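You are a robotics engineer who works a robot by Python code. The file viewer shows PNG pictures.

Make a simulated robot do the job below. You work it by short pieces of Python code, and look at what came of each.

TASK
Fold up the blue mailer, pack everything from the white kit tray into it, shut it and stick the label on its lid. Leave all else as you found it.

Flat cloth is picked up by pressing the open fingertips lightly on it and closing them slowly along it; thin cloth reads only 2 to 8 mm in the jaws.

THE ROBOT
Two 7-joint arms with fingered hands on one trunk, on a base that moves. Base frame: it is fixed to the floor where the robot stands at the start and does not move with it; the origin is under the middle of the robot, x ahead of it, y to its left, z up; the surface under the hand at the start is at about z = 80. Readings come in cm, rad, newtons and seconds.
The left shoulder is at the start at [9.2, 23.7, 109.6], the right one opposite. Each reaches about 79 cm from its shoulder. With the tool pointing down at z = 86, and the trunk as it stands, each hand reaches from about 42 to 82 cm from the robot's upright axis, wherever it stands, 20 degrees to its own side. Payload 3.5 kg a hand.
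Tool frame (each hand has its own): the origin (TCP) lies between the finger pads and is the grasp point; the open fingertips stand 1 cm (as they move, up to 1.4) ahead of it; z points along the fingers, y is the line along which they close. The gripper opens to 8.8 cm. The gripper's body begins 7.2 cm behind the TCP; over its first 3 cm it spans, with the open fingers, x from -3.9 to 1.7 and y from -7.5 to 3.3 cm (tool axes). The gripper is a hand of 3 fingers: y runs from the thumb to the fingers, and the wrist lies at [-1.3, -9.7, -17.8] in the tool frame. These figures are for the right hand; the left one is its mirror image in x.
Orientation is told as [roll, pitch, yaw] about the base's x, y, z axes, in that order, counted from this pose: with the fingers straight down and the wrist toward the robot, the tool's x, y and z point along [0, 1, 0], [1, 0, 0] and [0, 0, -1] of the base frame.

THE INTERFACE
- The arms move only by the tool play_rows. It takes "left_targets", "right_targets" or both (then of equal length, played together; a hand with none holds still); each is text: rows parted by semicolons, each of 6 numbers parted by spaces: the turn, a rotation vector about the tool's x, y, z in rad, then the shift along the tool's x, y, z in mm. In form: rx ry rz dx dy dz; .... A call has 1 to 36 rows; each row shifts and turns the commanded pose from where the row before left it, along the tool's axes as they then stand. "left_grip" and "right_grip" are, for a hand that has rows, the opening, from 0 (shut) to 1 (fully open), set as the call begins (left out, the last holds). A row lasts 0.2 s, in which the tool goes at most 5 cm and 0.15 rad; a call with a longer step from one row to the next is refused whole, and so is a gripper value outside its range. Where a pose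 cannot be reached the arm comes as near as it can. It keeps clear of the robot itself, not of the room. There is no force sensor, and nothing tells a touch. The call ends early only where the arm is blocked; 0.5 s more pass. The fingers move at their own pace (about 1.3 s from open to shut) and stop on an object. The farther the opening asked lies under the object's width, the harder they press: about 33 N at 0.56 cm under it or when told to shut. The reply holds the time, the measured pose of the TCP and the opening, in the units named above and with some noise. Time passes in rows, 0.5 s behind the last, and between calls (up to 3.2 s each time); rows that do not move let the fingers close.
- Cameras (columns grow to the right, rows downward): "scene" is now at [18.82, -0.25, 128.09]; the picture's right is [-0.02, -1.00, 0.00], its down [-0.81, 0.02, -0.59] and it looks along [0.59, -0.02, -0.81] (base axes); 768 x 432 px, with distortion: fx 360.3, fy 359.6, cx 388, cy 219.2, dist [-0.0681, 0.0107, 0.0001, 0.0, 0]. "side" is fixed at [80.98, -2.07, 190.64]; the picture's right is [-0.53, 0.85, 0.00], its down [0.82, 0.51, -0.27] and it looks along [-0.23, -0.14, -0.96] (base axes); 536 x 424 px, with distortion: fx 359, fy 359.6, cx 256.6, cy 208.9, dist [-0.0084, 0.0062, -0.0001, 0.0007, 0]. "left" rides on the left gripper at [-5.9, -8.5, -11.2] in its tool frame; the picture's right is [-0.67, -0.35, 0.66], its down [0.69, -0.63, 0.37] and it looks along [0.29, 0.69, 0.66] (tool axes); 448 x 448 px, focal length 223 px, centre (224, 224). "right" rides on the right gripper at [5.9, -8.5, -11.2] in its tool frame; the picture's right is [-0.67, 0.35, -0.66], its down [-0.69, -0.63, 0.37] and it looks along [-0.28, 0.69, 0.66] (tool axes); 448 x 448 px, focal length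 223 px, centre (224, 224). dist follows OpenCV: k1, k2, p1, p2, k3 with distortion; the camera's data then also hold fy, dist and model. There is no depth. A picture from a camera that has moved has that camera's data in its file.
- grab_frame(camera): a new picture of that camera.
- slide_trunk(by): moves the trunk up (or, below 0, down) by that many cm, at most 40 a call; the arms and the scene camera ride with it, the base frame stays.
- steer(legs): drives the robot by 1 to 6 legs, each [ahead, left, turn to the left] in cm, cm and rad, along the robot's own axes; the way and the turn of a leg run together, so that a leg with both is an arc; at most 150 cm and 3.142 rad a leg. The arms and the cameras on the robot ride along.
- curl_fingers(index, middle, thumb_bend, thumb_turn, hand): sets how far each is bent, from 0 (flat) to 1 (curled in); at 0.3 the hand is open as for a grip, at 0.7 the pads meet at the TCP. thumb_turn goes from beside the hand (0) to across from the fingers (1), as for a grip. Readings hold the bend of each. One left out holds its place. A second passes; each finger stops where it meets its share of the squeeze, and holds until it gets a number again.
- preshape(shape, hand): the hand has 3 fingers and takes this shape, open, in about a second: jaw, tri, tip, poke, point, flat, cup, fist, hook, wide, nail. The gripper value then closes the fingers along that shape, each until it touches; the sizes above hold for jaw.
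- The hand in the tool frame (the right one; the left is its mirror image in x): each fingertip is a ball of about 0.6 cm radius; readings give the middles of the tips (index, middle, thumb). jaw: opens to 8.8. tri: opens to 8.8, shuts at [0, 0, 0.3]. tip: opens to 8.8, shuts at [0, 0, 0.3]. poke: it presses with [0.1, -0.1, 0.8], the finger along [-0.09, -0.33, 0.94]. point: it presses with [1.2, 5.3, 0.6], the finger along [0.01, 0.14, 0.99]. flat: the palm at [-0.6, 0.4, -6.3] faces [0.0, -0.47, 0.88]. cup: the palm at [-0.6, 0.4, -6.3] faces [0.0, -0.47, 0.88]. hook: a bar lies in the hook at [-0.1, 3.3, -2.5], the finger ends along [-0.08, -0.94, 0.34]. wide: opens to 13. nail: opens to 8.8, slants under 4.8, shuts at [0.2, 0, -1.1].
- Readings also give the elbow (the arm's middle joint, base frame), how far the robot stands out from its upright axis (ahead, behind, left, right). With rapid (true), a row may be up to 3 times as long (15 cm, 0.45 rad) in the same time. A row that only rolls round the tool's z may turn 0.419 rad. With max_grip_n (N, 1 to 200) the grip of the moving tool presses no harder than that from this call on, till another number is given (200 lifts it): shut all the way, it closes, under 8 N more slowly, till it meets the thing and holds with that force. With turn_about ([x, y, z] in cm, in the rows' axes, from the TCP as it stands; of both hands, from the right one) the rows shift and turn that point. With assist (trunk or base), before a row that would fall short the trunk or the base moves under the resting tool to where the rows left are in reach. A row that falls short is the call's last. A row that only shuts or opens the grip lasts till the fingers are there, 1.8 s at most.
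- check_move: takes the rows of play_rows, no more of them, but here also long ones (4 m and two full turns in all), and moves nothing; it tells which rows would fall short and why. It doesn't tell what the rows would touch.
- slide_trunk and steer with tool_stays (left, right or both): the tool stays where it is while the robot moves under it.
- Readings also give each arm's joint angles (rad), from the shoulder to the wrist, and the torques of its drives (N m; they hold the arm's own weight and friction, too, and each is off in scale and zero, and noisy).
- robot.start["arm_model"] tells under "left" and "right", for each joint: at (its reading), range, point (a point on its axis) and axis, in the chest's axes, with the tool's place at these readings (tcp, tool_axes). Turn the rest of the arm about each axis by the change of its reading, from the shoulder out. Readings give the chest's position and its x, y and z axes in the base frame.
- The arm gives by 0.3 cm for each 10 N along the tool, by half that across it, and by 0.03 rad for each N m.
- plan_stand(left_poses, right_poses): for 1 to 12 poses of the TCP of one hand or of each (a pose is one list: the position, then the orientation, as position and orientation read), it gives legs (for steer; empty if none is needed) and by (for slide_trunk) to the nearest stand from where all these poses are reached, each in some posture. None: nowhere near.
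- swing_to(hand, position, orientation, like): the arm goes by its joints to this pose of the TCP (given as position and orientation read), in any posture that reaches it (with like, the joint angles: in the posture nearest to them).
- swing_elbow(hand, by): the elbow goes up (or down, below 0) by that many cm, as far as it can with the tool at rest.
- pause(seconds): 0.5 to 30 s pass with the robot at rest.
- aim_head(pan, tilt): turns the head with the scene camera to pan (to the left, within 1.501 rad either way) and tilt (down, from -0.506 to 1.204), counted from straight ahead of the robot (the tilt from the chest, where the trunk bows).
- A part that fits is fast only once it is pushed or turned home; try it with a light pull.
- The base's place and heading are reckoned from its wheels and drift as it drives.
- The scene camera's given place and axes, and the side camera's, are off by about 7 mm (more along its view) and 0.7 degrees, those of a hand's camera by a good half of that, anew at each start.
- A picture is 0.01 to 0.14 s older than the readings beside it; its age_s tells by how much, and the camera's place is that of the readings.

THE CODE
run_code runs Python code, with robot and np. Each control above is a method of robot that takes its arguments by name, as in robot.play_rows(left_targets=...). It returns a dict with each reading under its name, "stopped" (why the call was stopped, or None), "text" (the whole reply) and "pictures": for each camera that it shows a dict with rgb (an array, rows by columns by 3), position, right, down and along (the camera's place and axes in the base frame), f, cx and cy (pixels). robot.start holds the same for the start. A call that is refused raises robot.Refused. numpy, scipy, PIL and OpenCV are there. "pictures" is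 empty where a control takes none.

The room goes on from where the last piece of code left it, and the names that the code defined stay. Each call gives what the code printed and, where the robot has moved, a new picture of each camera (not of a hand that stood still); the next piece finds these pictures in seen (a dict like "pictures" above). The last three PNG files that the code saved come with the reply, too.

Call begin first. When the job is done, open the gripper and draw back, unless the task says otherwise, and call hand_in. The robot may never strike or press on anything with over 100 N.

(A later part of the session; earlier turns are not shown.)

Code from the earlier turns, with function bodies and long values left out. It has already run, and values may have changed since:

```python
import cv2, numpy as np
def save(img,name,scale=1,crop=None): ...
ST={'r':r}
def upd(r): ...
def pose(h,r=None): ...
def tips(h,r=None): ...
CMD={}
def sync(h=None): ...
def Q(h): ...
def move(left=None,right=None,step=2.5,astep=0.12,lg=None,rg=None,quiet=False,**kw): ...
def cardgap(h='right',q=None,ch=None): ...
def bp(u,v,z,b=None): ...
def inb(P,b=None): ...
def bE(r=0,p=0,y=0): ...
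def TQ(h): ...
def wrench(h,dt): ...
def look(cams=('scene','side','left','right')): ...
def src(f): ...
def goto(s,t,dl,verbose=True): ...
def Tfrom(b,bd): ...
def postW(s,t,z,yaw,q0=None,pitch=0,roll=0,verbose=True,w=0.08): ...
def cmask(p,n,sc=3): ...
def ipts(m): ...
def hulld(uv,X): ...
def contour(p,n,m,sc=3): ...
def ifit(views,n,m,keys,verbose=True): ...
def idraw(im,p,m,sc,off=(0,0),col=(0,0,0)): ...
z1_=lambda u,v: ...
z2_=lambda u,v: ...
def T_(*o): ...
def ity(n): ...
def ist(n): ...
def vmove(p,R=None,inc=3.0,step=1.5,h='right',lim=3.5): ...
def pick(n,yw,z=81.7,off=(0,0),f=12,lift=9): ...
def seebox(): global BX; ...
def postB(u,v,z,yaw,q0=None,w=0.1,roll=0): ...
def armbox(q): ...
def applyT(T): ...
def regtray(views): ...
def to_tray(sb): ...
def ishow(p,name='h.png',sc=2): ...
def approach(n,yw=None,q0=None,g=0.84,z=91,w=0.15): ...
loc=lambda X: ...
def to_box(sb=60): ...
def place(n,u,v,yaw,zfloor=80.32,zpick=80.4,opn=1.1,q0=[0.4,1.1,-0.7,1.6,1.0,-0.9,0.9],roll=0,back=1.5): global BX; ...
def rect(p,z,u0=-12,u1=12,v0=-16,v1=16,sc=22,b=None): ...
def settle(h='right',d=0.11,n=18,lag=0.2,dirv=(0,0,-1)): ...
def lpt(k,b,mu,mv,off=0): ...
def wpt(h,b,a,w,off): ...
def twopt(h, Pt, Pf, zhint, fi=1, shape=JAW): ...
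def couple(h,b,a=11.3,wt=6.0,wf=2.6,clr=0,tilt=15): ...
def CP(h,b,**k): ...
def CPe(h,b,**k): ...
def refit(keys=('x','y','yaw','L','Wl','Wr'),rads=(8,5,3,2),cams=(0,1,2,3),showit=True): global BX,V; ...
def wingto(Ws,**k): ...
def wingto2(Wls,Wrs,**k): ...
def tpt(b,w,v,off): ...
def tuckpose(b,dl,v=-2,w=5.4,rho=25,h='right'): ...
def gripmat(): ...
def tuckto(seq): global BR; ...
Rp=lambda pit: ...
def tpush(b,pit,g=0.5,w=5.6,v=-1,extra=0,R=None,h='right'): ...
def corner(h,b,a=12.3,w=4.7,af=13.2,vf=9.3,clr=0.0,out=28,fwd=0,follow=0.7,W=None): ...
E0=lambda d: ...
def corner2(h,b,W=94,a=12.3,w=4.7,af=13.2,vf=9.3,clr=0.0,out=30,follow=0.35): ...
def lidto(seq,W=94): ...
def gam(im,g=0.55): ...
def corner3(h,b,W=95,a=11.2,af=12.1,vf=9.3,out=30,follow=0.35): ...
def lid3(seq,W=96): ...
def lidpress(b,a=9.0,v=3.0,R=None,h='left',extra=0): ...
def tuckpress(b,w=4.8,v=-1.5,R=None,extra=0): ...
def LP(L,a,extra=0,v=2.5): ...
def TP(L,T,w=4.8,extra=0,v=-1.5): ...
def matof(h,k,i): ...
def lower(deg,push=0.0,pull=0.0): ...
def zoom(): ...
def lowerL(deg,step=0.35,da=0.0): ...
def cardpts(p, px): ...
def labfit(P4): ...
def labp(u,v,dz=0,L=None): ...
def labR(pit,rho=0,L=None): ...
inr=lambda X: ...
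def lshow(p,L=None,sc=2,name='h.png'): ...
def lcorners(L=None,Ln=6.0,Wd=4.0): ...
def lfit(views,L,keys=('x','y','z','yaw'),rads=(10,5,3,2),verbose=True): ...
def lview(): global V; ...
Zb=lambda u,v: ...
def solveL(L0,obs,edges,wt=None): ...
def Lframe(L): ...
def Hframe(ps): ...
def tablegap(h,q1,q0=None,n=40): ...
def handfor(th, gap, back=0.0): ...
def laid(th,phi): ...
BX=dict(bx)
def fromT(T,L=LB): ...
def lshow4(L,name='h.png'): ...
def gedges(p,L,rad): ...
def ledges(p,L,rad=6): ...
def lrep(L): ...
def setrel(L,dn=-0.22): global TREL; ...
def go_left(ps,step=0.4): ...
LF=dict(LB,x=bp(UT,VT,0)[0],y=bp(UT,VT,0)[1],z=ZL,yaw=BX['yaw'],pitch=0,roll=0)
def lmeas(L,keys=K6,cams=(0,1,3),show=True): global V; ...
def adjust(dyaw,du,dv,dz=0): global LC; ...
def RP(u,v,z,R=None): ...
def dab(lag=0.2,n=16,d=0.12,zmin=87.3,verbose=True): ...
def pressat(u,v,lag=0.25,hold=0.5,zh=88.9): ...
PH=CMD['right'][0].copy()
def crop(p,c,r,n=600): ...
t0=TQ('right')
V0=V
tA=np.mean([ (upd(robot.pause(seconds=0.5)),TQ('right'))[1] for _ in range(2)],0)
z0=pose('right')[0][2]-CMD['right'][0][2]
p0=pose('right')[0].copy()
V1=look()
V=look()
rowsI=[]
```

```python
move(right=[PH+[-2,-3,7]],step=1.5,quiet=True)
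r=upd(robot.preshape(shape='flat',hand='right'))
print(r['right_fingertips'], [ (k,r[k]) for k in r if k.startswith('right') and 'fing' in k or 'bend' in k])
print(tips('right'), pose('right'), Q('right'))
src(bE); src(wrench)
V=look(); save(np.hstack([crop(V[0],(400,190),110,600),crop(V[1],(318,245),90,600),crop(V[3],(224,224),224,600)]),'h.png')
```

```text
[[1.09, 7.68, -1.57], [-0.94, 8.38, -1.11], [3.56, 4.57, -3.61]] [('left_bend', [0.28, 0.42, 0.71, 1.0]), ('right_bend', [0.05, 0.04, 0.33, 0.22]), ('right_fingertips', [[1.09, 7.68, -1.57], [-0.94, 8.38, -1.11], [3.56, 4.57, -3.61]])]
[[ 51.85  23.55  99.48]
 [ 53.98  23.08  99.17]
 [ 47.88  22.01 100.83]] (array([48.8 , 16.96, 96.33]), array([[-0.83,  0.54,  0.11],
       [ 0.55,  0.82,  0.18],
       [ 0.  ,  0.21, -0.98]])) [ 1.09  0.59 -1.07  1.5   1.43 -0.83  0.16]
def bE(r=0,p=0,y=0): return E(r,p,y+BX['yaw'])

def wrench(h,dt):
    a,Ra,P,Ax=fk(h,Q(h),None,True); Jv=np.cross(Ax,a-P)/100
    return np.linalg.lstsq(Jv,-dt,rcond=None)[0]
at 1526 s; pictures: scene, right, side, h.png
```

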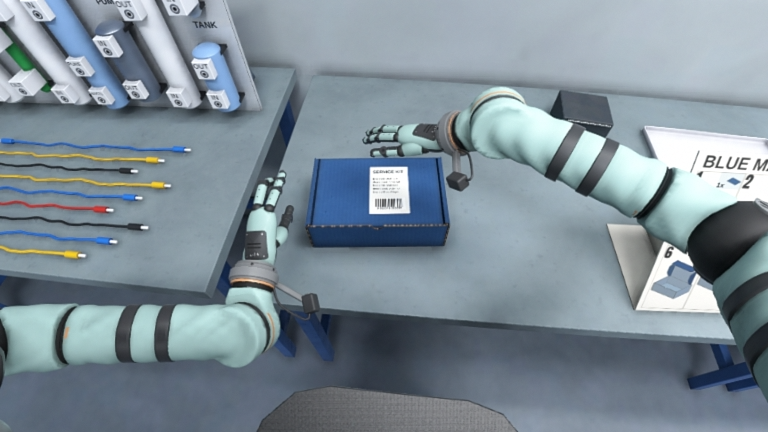

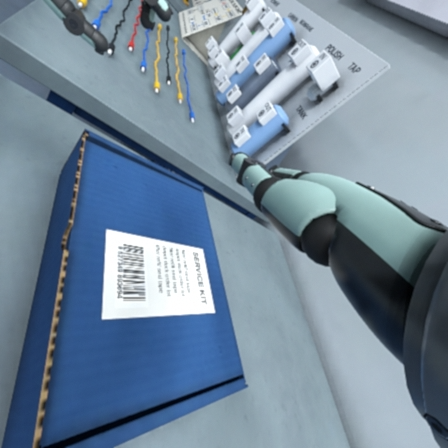

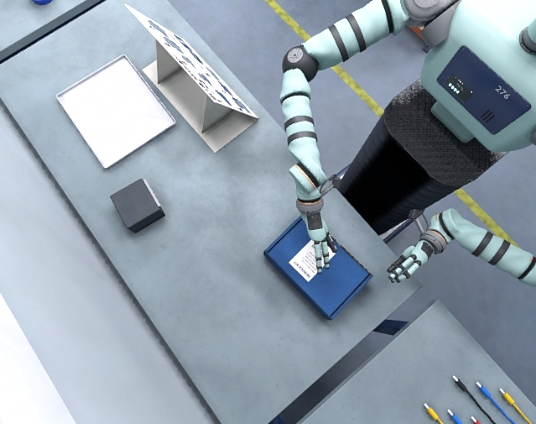

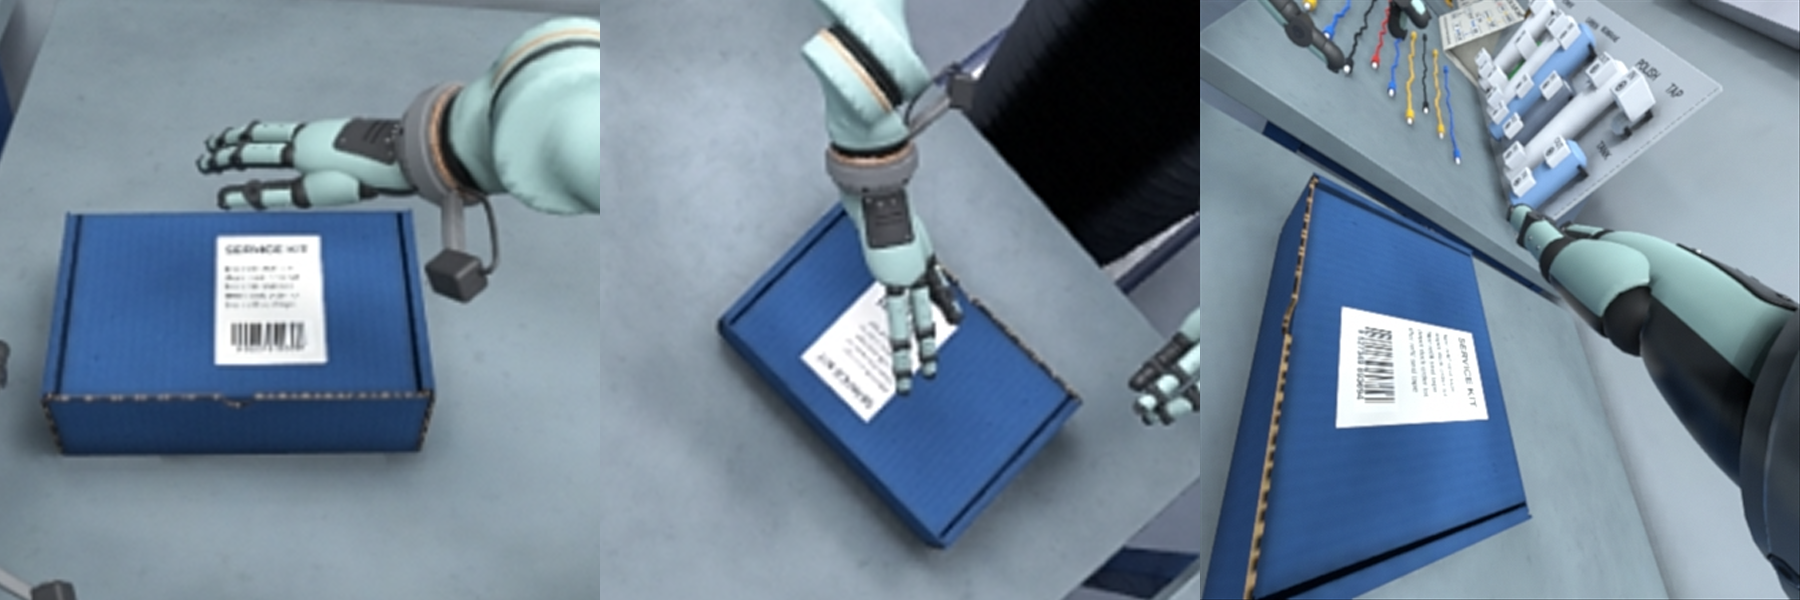

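```python
RF=bE(0,-2,55); tm=np.array(ST['r']['right_fingertips'])[1]
def RFp(u,v,z): return (bp(u,v,z+0.6)-RF@tm,RF)
move(right=[RFp(1,-1.8,93)],step=1.5); move(right=[RFp(1,-1.8,89.2)],step=1.0); print(tips('right'))
V0=look()
tA=np.mean([ (upd(robot.pause(seconds=0.5)),TQ('right'))[1] for _ in range(2)],0); z0=pose('right')[0][2]-CMD['right'][0][2]
for i in range(14):
    move(right=[CMD['right'][0]-[0,0,0.12]],quiet=True); zt=tips('right')[:,2].min()-0.6; F=wrench('right',TQ('right')-tA)[:3]; e=pose('right')[0][2]-CMD['right'][0][2]-z0
    print('%.2f/%.2f/%.0f'%(zt,e,F[2]),ST['r']['right_bend'][:2],np.array(ST['r']['right_fingertips'])[1])
    if (F[2]>3.5 and zt<88.3) or (CMD['right'][0]+RF@tm)[2]-0.6<87.5: break
V=look(); save(np.hstack([crop(V[0],(400,190),80,600),crop(V[1],(318,255),65,600),crop(V[3],(224,224),150,600),crop(V[2],(400,260),60,600)]),'h.png')
```

```text
right at [46.4  13.85 92.01] err [-0.07  0.11 -0.19] rot err [0.3 0.1 0.2] w 0.02 elb [23.3, -17.29, 112.93] mg 1.01
right at [46.42 13.78 88.19] err [-0.05  0.04 -0.21] rot err [0.4 0.1 0.1] w 0.02 elb [22.71, -16.65, 110.95] mg 0.97
[[49.98 21.01 90.48]
 [52.09 20.68 90.18]
 [46.13 19.47 92.43]]
89.45/-0.04/1 [0.0, 0.0] [-0.93  8.95 -1.65]
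89.30/-0.07/0 [0.0, 0.0] [-0.93  8.95 -1.65]
89.25/0.00/0 [0.0, 0.0] [-0.93  8.95 -1.65]
89.11/-0.02/1 [0.0, 0.0] [-0.93  8.95 -1.65]
89.05/0.04/-0 [0.0, 0.0] [-0.93  8.95 -1.65]
88.84/-0.05/1 [0.0, 0.0] [-0.93  8.95 -1.65]
88.66/-0.11/2 [0.0, 0.0] [-0.93  8.95 -1.65]
88.63/-0.02/-0 [0.0, 0.0] [-0.93  8.95 -1.65]
88.49/-0.04/-0 [0.0, 0.0] [-0.93  8.95 -1.65]
88.35/-0.05/0 [0.0, 0.0] [-0.93  8.95 -1.65]
88.24/-0.04/-0 [0.0, 0.0] [-0.93  8.95 -1.65]
88.07/-0.09/-1 [0.0, 0.0] [-0.93  8.95 -1.65]
88.00/-0.04/-1 [0.0, 0.0] [-0.93  8.95 -1.65]
87.88/-0.04/1 [0.0, 0.0] [-0.93  8.95 -1.65]
at 1536 s; pictures: scene, right, side
```

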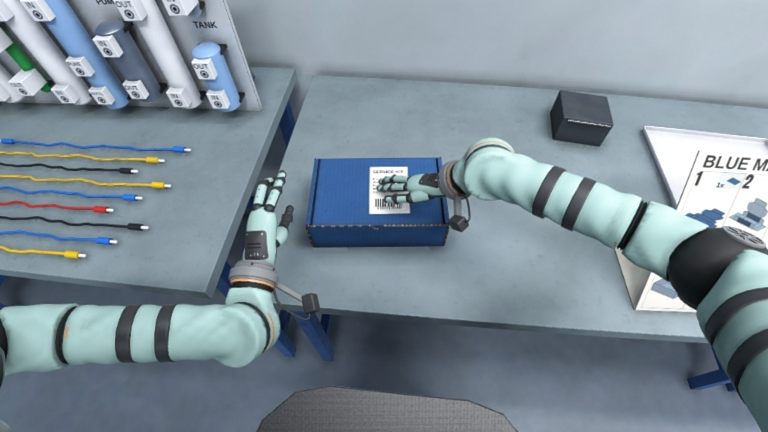

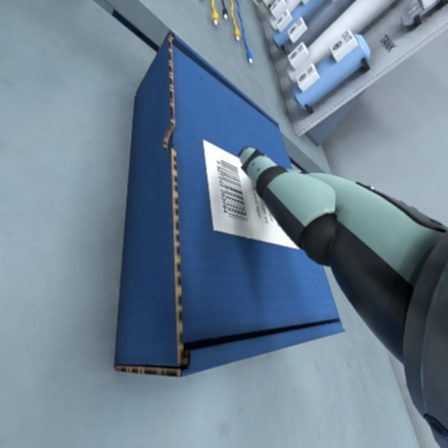

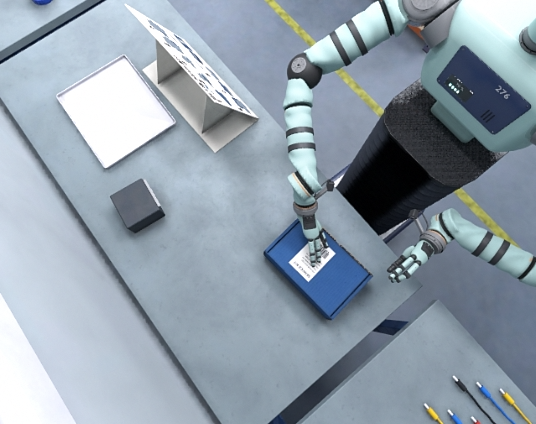

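```python
for i in range(6):
    move(right=[CMD['right'][0]-[0,0,0.1]],quiet=True); zt=tips('right')[:,2].min()-0.6; F=wrench('right',TQ('right')-tA)[:3]; e=pose('right')[0][2]-CMD['right'][0][2]-z0
    print('%.2f/%.2f/%.1f'%(zt,e,F[2]),ST['r']['right_bend'][:2],np.array(ST['r']['right_fingertips'])[1])
    if F[2]>2.8: break
V0=look(); p0=pose('right')[0].copy()
for i in range(5):
    move(right=[CMD['right'][0]+[-0.3,0,0]],quiet=True); print((pose('right')[0]-p0).round(2), (pose('right')[0]-CMD['right'][0]).round(2), wrench('right',TQ('right')-tA)[:3].round(1), tips('right')[1].round(2))
V=look()
def cmpv(Ws):
    save(np.vstack([np.hstack([crop(W[0],(380,200),80,500),crop(W[1],(318,265),65,500),crop(W[3],(224,224),150,500),crop(W[2],(390,270),58,500)]) for W in Ws]),'cmp.png')
cmpv((V0,V))
```

```text
87.83/0.01/-0.7 [0.0, 0.0] [-0.93  8.95 -1.65]
87.94/-0.02/0.4 [0.0, 0.0] [-0.84  9.03 -1.87]
87.96/0.06/1.3 [0.0, 0.0] [-0.84  9.03 -1.87]
87.83/0.00/2.2 [0.0, 0.0] [-0.84  9.03 -1.87]
87.69/0.12/2.9 [0.0, 0.0] [-0.91  9.04 -1.71]
[-0.17  0.02 -0.04] [ 0.11  0.31 -0.1 ] [2.2 1.2 2.6] [52.04 20.99 88.35]
[-0.46 -0.02 -0.08] [ 0.12  0.27 -0.14] [5.7 2.6 1.6] [51.62 20.88 88.24]
[-0.8  -0.2   0.01] [ 0.08  0.09 -0.05] [2.9 0.9 4.7] [51.2  20.72 88.4 ]
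[-0.91 -0.24  0.05] [ 0.27  0.05 -0.01] [2.2 0.4 5.2] [51.19 20.56 88.28]
[-1.38 -0.1   0.15] [0.1  0.19 0.09] [5.4 1.2 3.4] [50.74 20.68 88.38]
at 1542 s; pictures: scene, right, side, cmp.png
```

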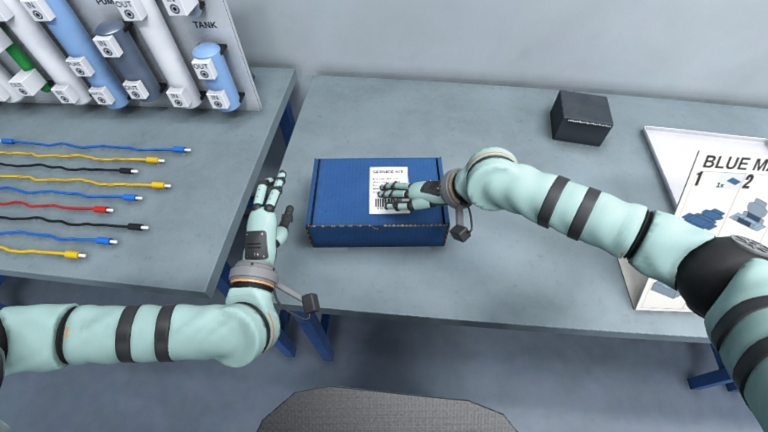

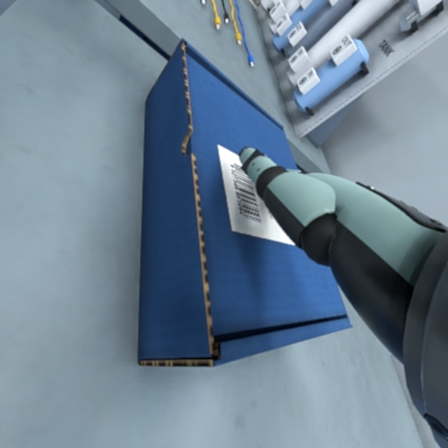

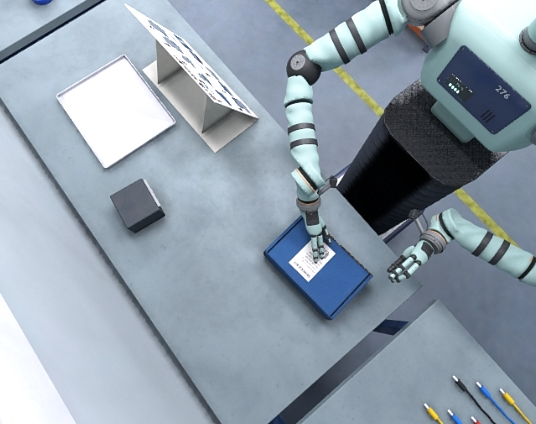

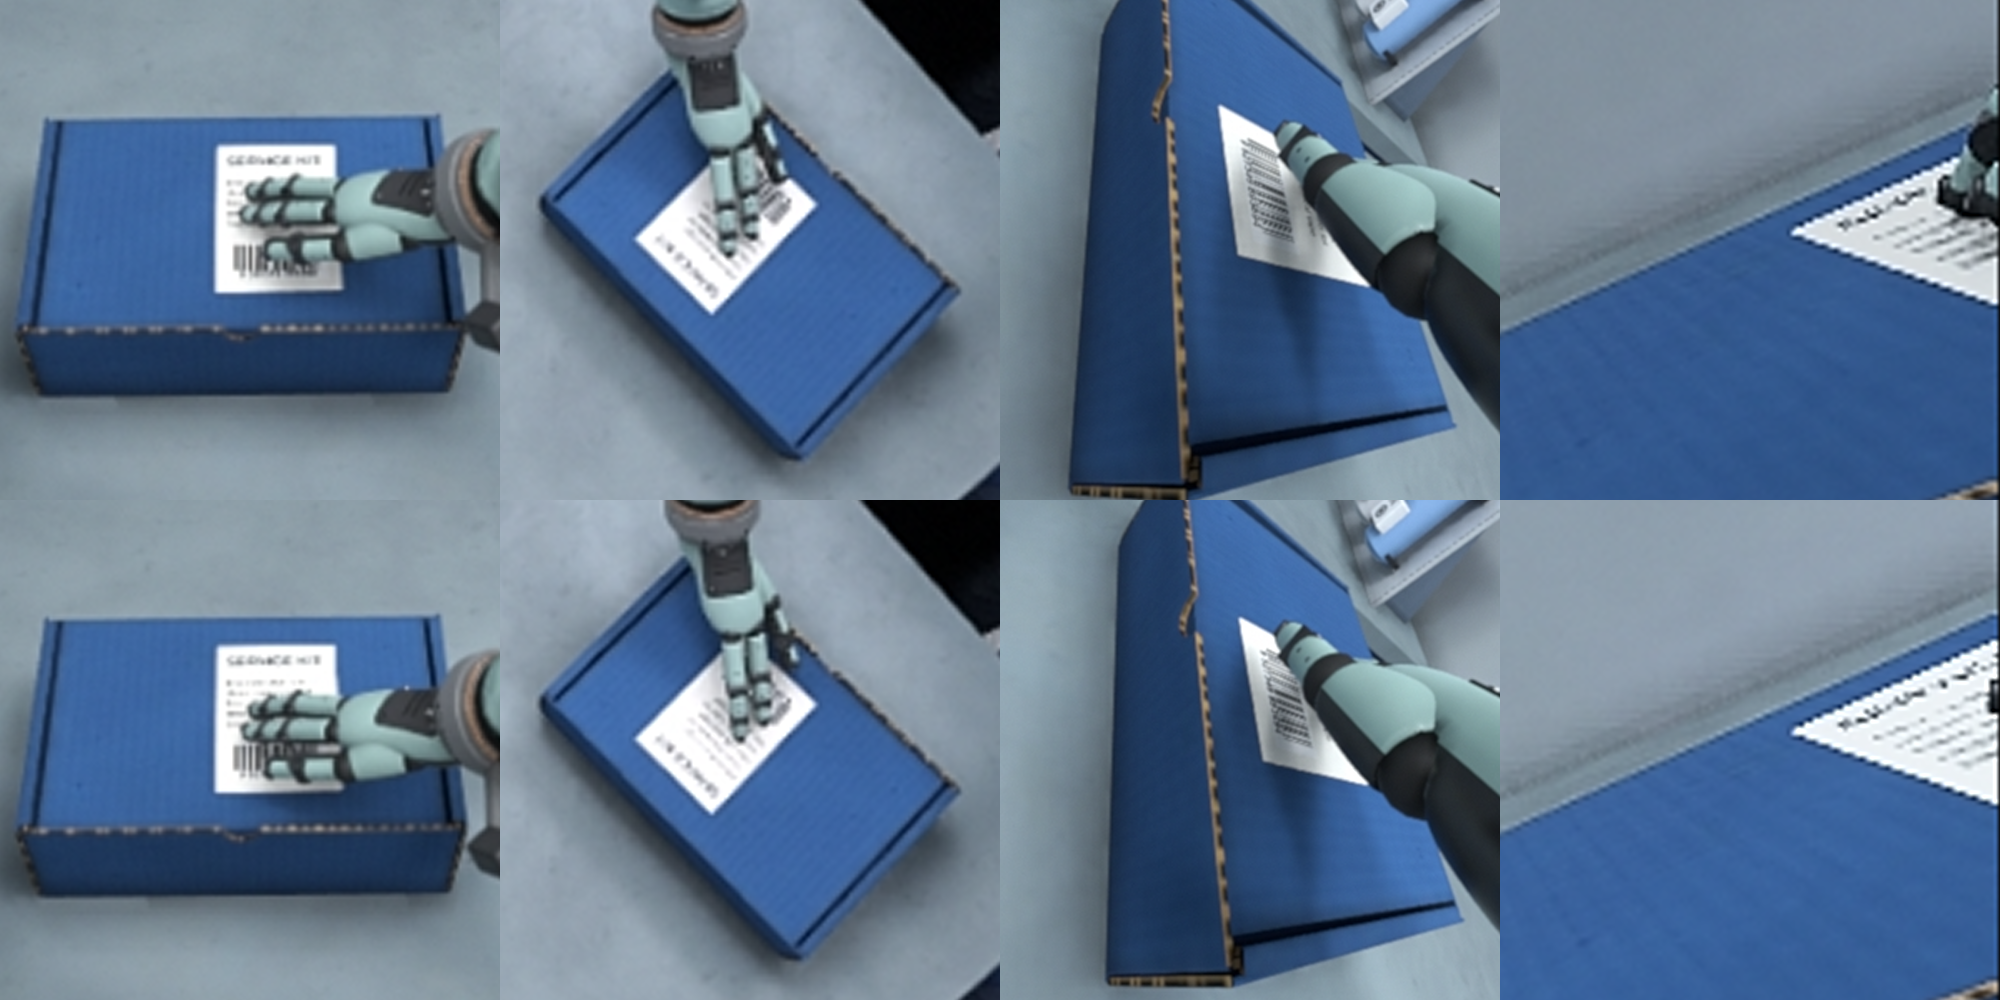

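```python
tm=np.array([-0.93,8.95,-1.65])
move(right=[CMD['right'][0]+[0,0,1.5]],step=0.5,quiet=True)
for (u,v) in [(-4.5,-4.9),(-4.5,0.4),(4.6,0.4),(4.6,-4.9)]:
    move(right=[RFp(u,v,89.2)],step=1.2,quiet=True); move(right=[RFp(u,v,88.6)],step=0.6,quiet=True)
    tA=np.mean([ (upd(robot.pause(seconds=0.5)),TQ('right'))[1] for _ in range(2)],0); out=[]
    for i in range(12):
        move(right=[CMD['right'][0]-[0,0,0.14]],quiet=True); zt=tips('right')[:,2].min()-0.6; F=wrench('right',TQ('right')-tA)[:3]
        out.append('%.2f/%.0f'%(zt,F[2]))
        if F[2]>7.5: break
    upd(robot.pause(seconds=1)); print((u,v),inb(tips('right')[1],BX).round(1),' '.join(out))
    move(right=[RFp(u,v,89.2)],step=0.6,quiet=True)
move(right=[RFp(0,-6,98)],step=1.5)
V=look(); lshow4(LF)
```

```text
(-4.5, -4.9) [-4.4 -4.6 88.1] 87.80/2 87.81/0 87.55/3 87.80/4 87.98/2 87.72/2 87.53/2 87.40/5 87.63/5 87.42/8
(-4.5, 0.4) [-4.3  0.7 88.1] 88.31/1 87.92/-0 87.87/1 87.88/2 87.65/2 87.73/-0 87.54/1 87.66/4 87.54/5 87.61/5 87.50/10
(4.6, 0.4) [ 4.5  0.8 88.3] 88.34/2 88.13/1 88.01/1 87.90/1 87.89/3 87.86/2 87.78/5 87.64/7 87.75/4 87.93/7 87.62/8
(4.6, -4.9) [ 4.9 -4.5 88.4] 88.09/0 88.00/0 88.12/-2 88.06/2 88.01/1 87.81/1 87.71/4 87.70/6 87.70/5 87.75/10
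right at [45.34  9.27 96.48] err [ 0.05  0.22 -0.16] rot err [ 0.2 -0.3 -0.2] w 0.01 elb [21.95, -21.76, 115.87] mg 0.85
at 1591 s; pictures: scene, right, side, h.png
```

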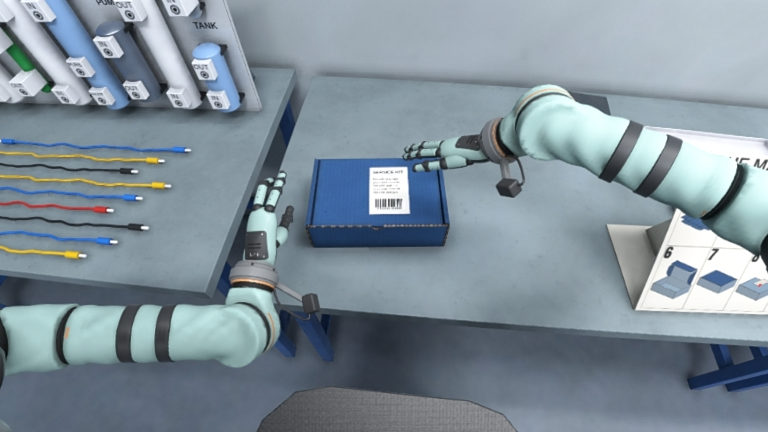

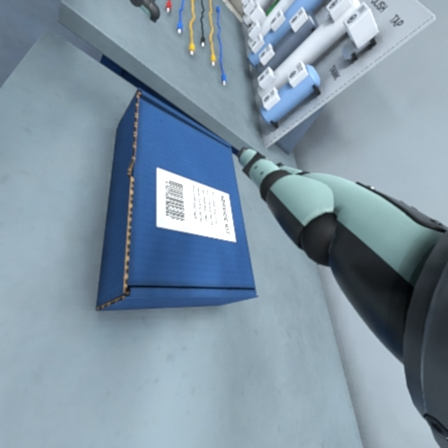

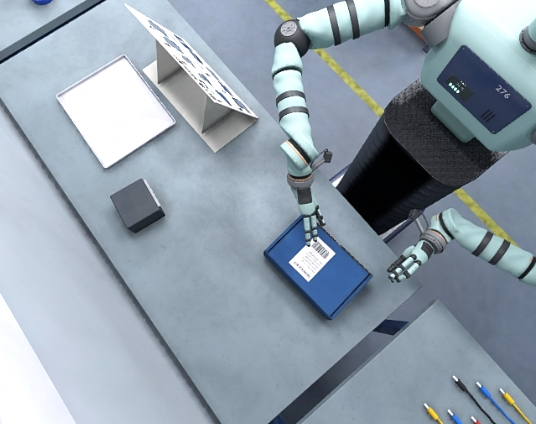

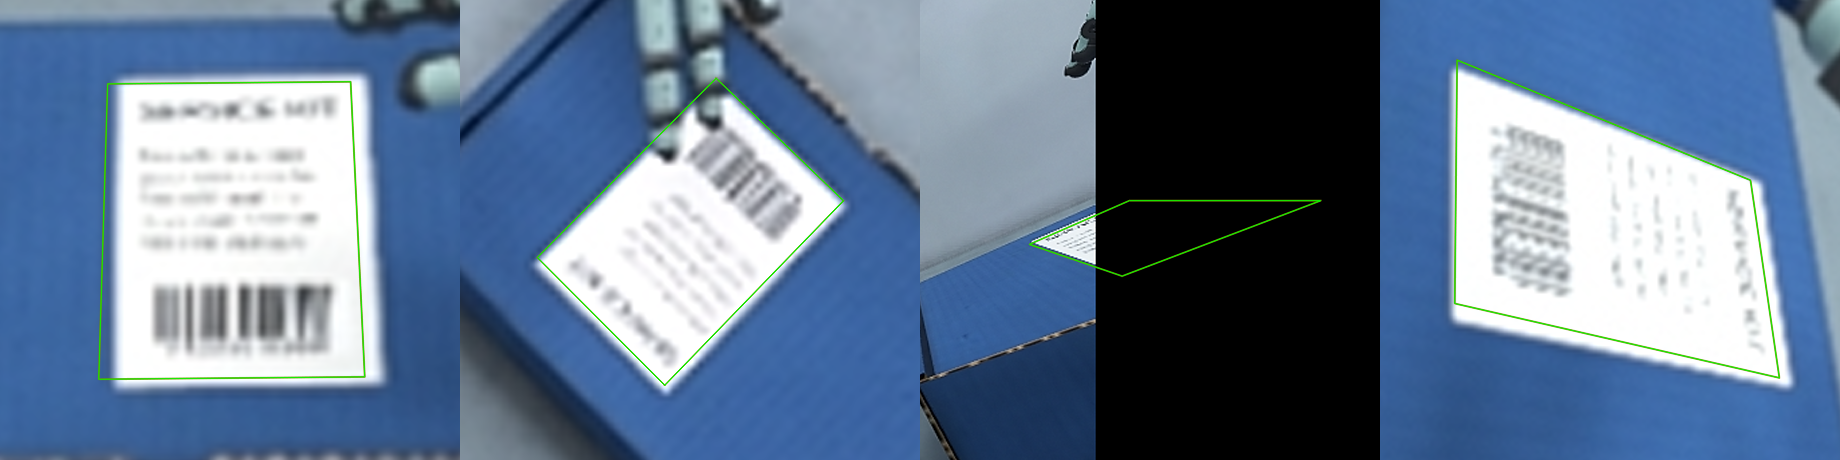

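```python
print([l for l in ST['r']['text'].split('\n') if 'trunk' in l or 'robot x' in l or 'stands' in l])
move(left=[CMD['left'][0]+[-3,0,9]],right=[CMD['right'][0]+[-3,-2,9]],step=1.5)
move(left=[CMD['left'][0]+[0,0,0.5]],right=[CMD['right'][0]+[0,0,0.5]],step=0.1,lg=1,rg=1,max_grip_n=200)
r=upd(robot.preshape(shape='jaw',hand='right')); r=upd(robot.preshape(shape='jaw',hand='left'))
print(r['left_gripper_width'],r['right_gripper_width'], 'card',cardgap())
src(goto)
V=look(); save(np.hstack([crop(V[0],(380,200),90,700),crop(V[1],(318,265),70,700)]),'h.png')
```

```text
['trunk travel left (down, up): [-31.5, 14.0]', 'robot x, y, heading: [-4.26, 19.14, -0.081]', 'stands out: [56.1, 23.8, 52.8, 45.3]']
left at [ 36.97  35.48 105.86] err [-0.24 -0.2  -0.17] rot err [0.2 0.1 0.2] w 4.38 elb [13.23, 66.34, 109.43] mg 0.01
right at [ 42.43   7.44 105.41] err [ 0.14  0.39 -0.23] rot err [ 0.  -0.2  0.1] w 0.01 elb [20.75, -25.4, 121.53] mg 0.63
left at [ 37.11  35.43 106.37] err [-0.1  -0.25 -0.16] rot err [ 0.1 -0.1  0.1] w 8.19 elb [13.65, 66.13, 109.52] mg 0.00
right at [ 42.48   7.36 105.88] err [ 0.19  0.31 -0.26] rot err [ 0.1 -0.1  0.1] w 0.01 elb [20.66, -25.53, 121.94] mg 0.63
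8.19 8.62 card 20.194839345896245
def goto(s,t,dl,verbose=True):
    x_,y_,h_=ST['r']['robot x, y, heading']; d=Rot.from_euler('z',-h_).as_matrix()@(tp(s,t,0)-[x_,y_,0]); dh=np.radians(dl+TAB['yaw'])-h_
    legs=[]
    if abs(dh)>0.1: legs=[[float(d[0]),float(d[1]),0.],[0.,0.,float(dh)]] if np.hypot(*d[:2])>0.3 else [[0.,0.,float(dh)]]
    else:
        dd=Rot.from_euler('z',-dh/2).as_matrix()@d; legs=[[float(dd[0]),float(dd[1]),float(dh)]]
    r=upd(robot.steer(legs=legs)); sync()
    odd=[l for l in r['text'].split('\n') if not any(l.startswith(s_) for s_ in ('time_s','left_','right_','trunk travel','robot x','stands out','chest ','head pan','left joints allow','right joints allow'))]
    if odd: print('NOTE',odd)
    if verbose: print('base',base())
at 1597 s; pictures: scene, right, left, side, h.png
```

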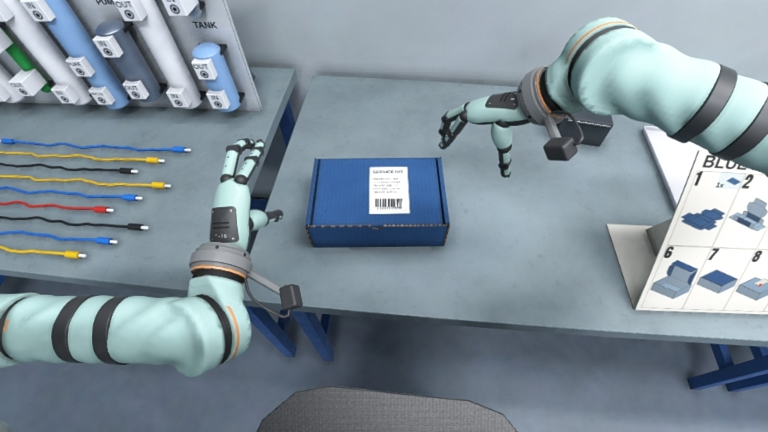

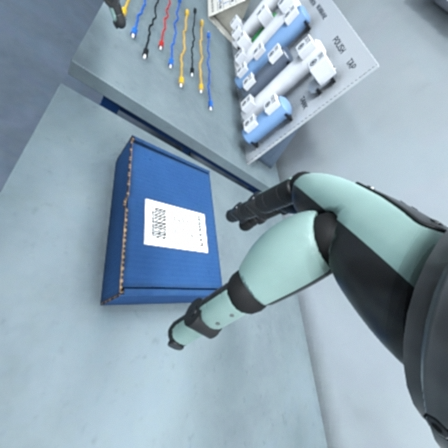

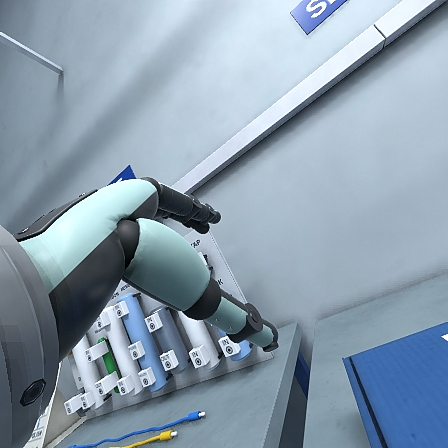

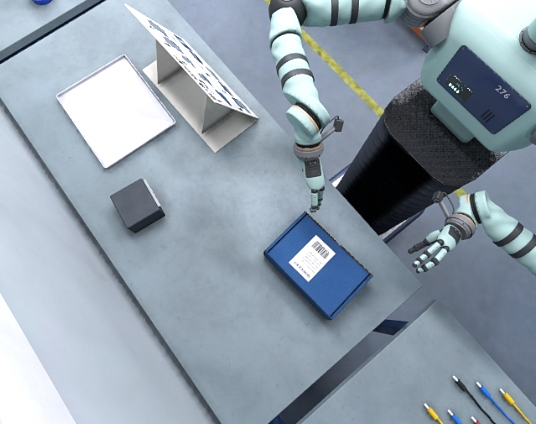

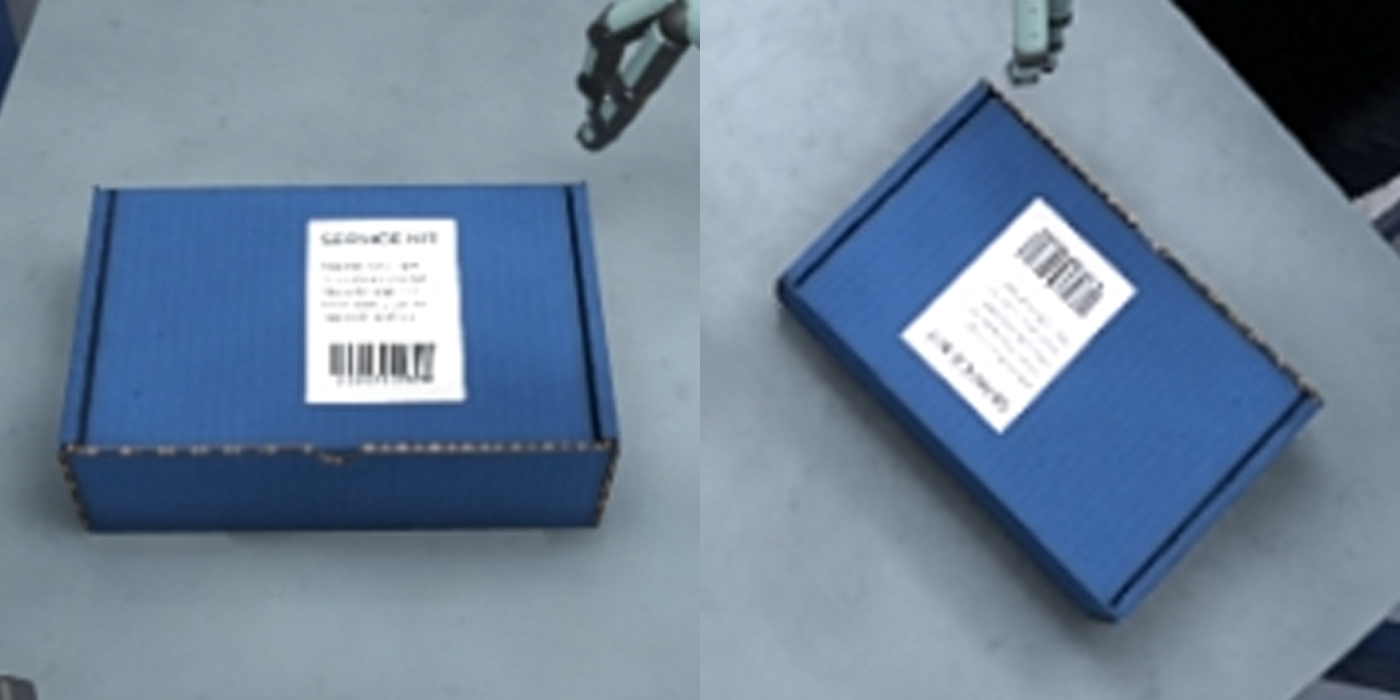

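```python
r=upd(robot.slide_trunk(by=6)); sync()
r=upd(robot.aim_head(pan=-0.75,tilt=0.85)); upd(robot.pause(seconds=8))
Vc=look()
r=upd(robot.aim_head(pan=0.0,tilt=0.9)); upd(robot.pause(seconds=1))
V=look()
S0=robot.start['pictures']
a=cv2.resize(S0['side']['rgb'],None,fx=1.7,fy=1.7,interpolation=cv2.INTER_CUBIC); b=cv2.resize(V[1]['rgb'],None,fx=1.7,fy=1.7,interpolation=cv2.INTER_CUBIC)
save(np.hstack([a,b]),'s.png')
save(cv2.resize(Vc[0]['rgb'],None,fx=2,fy=2,interpolation=cv2.INTER_CUBIC),'c.png')
save(np.vstack([S0['scene']['rgb'],V[0]['rgb']]),'d.png')
print(pose('left')[0],pose('right')[0],ST['r']['left_gripper_width'],ST['r']['right_gripper_width'])
```

```text
[ 36.92  35.42 112.5 ] [ 42.41   7.34 111.91] 8.19 8.62
at 1610 s; pictures: scene, right, left, side, s.png, c.png, d.png
```

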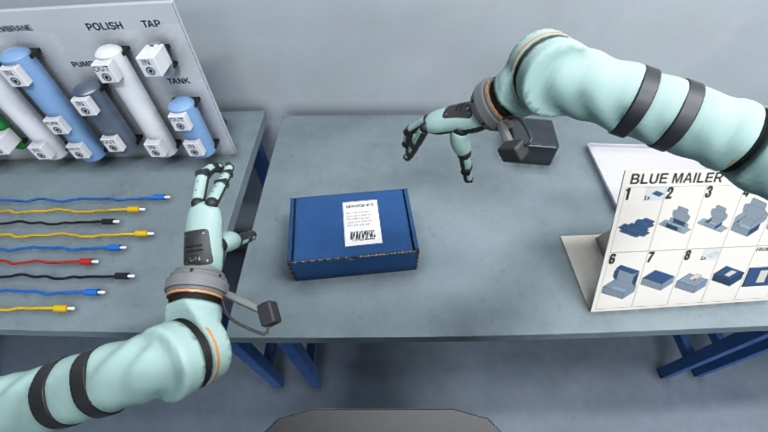

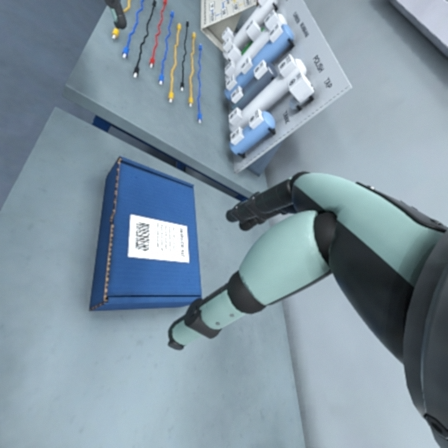

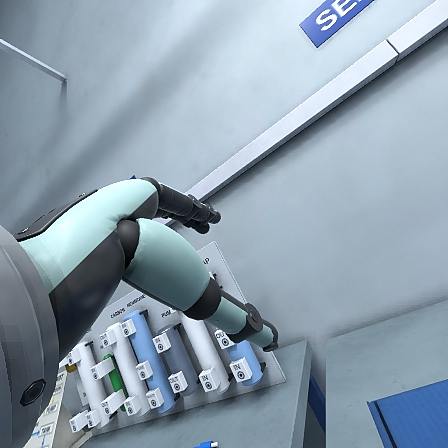

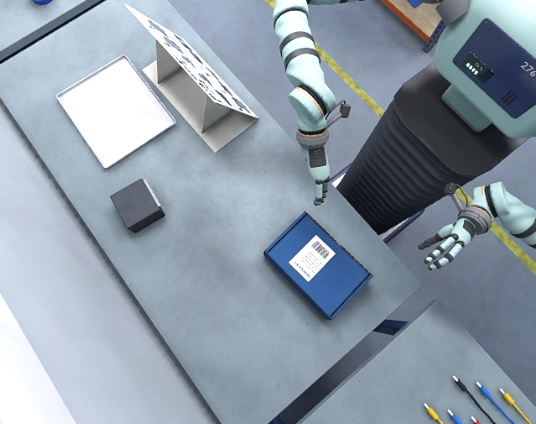

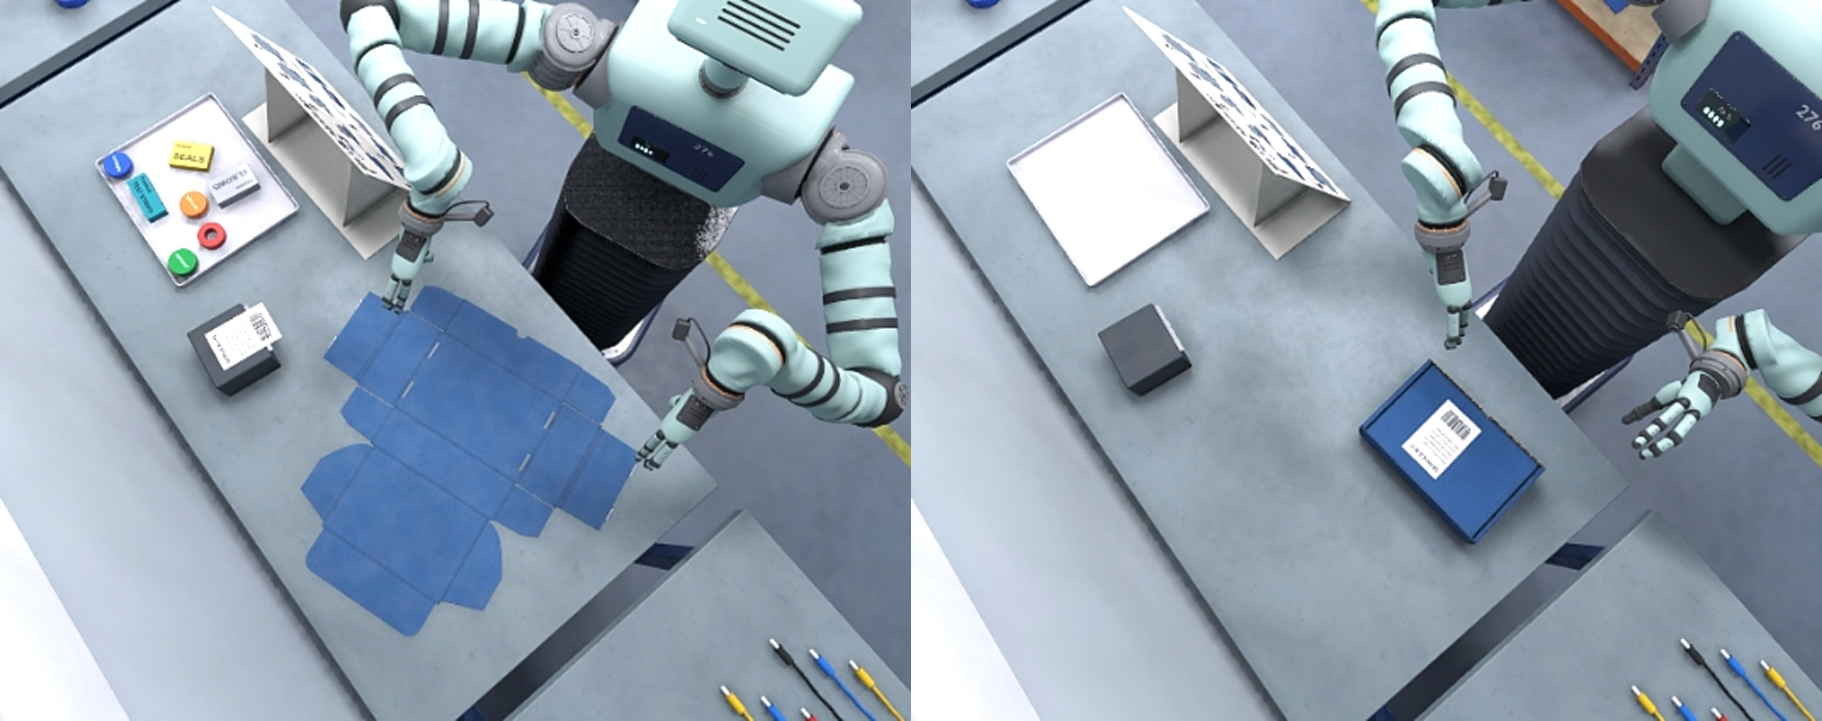

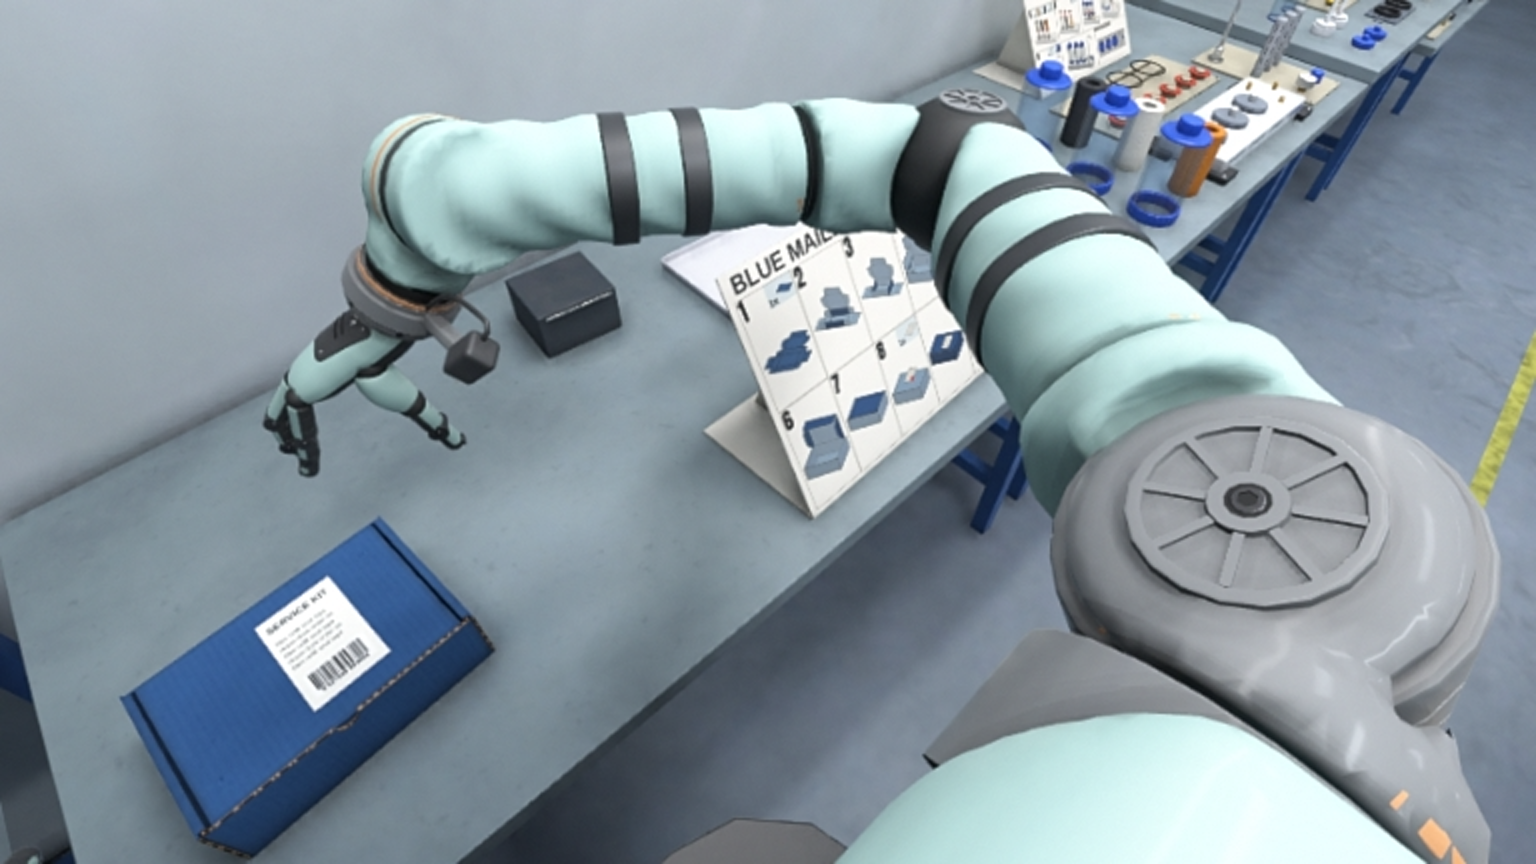

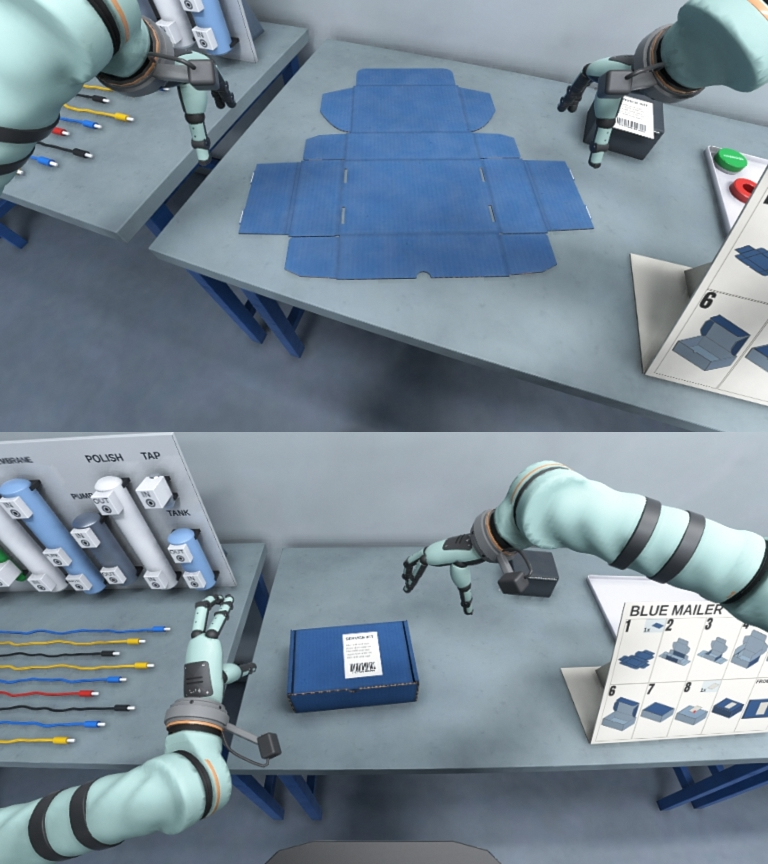

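Request:
hand_in()

```text
Handed in.
```

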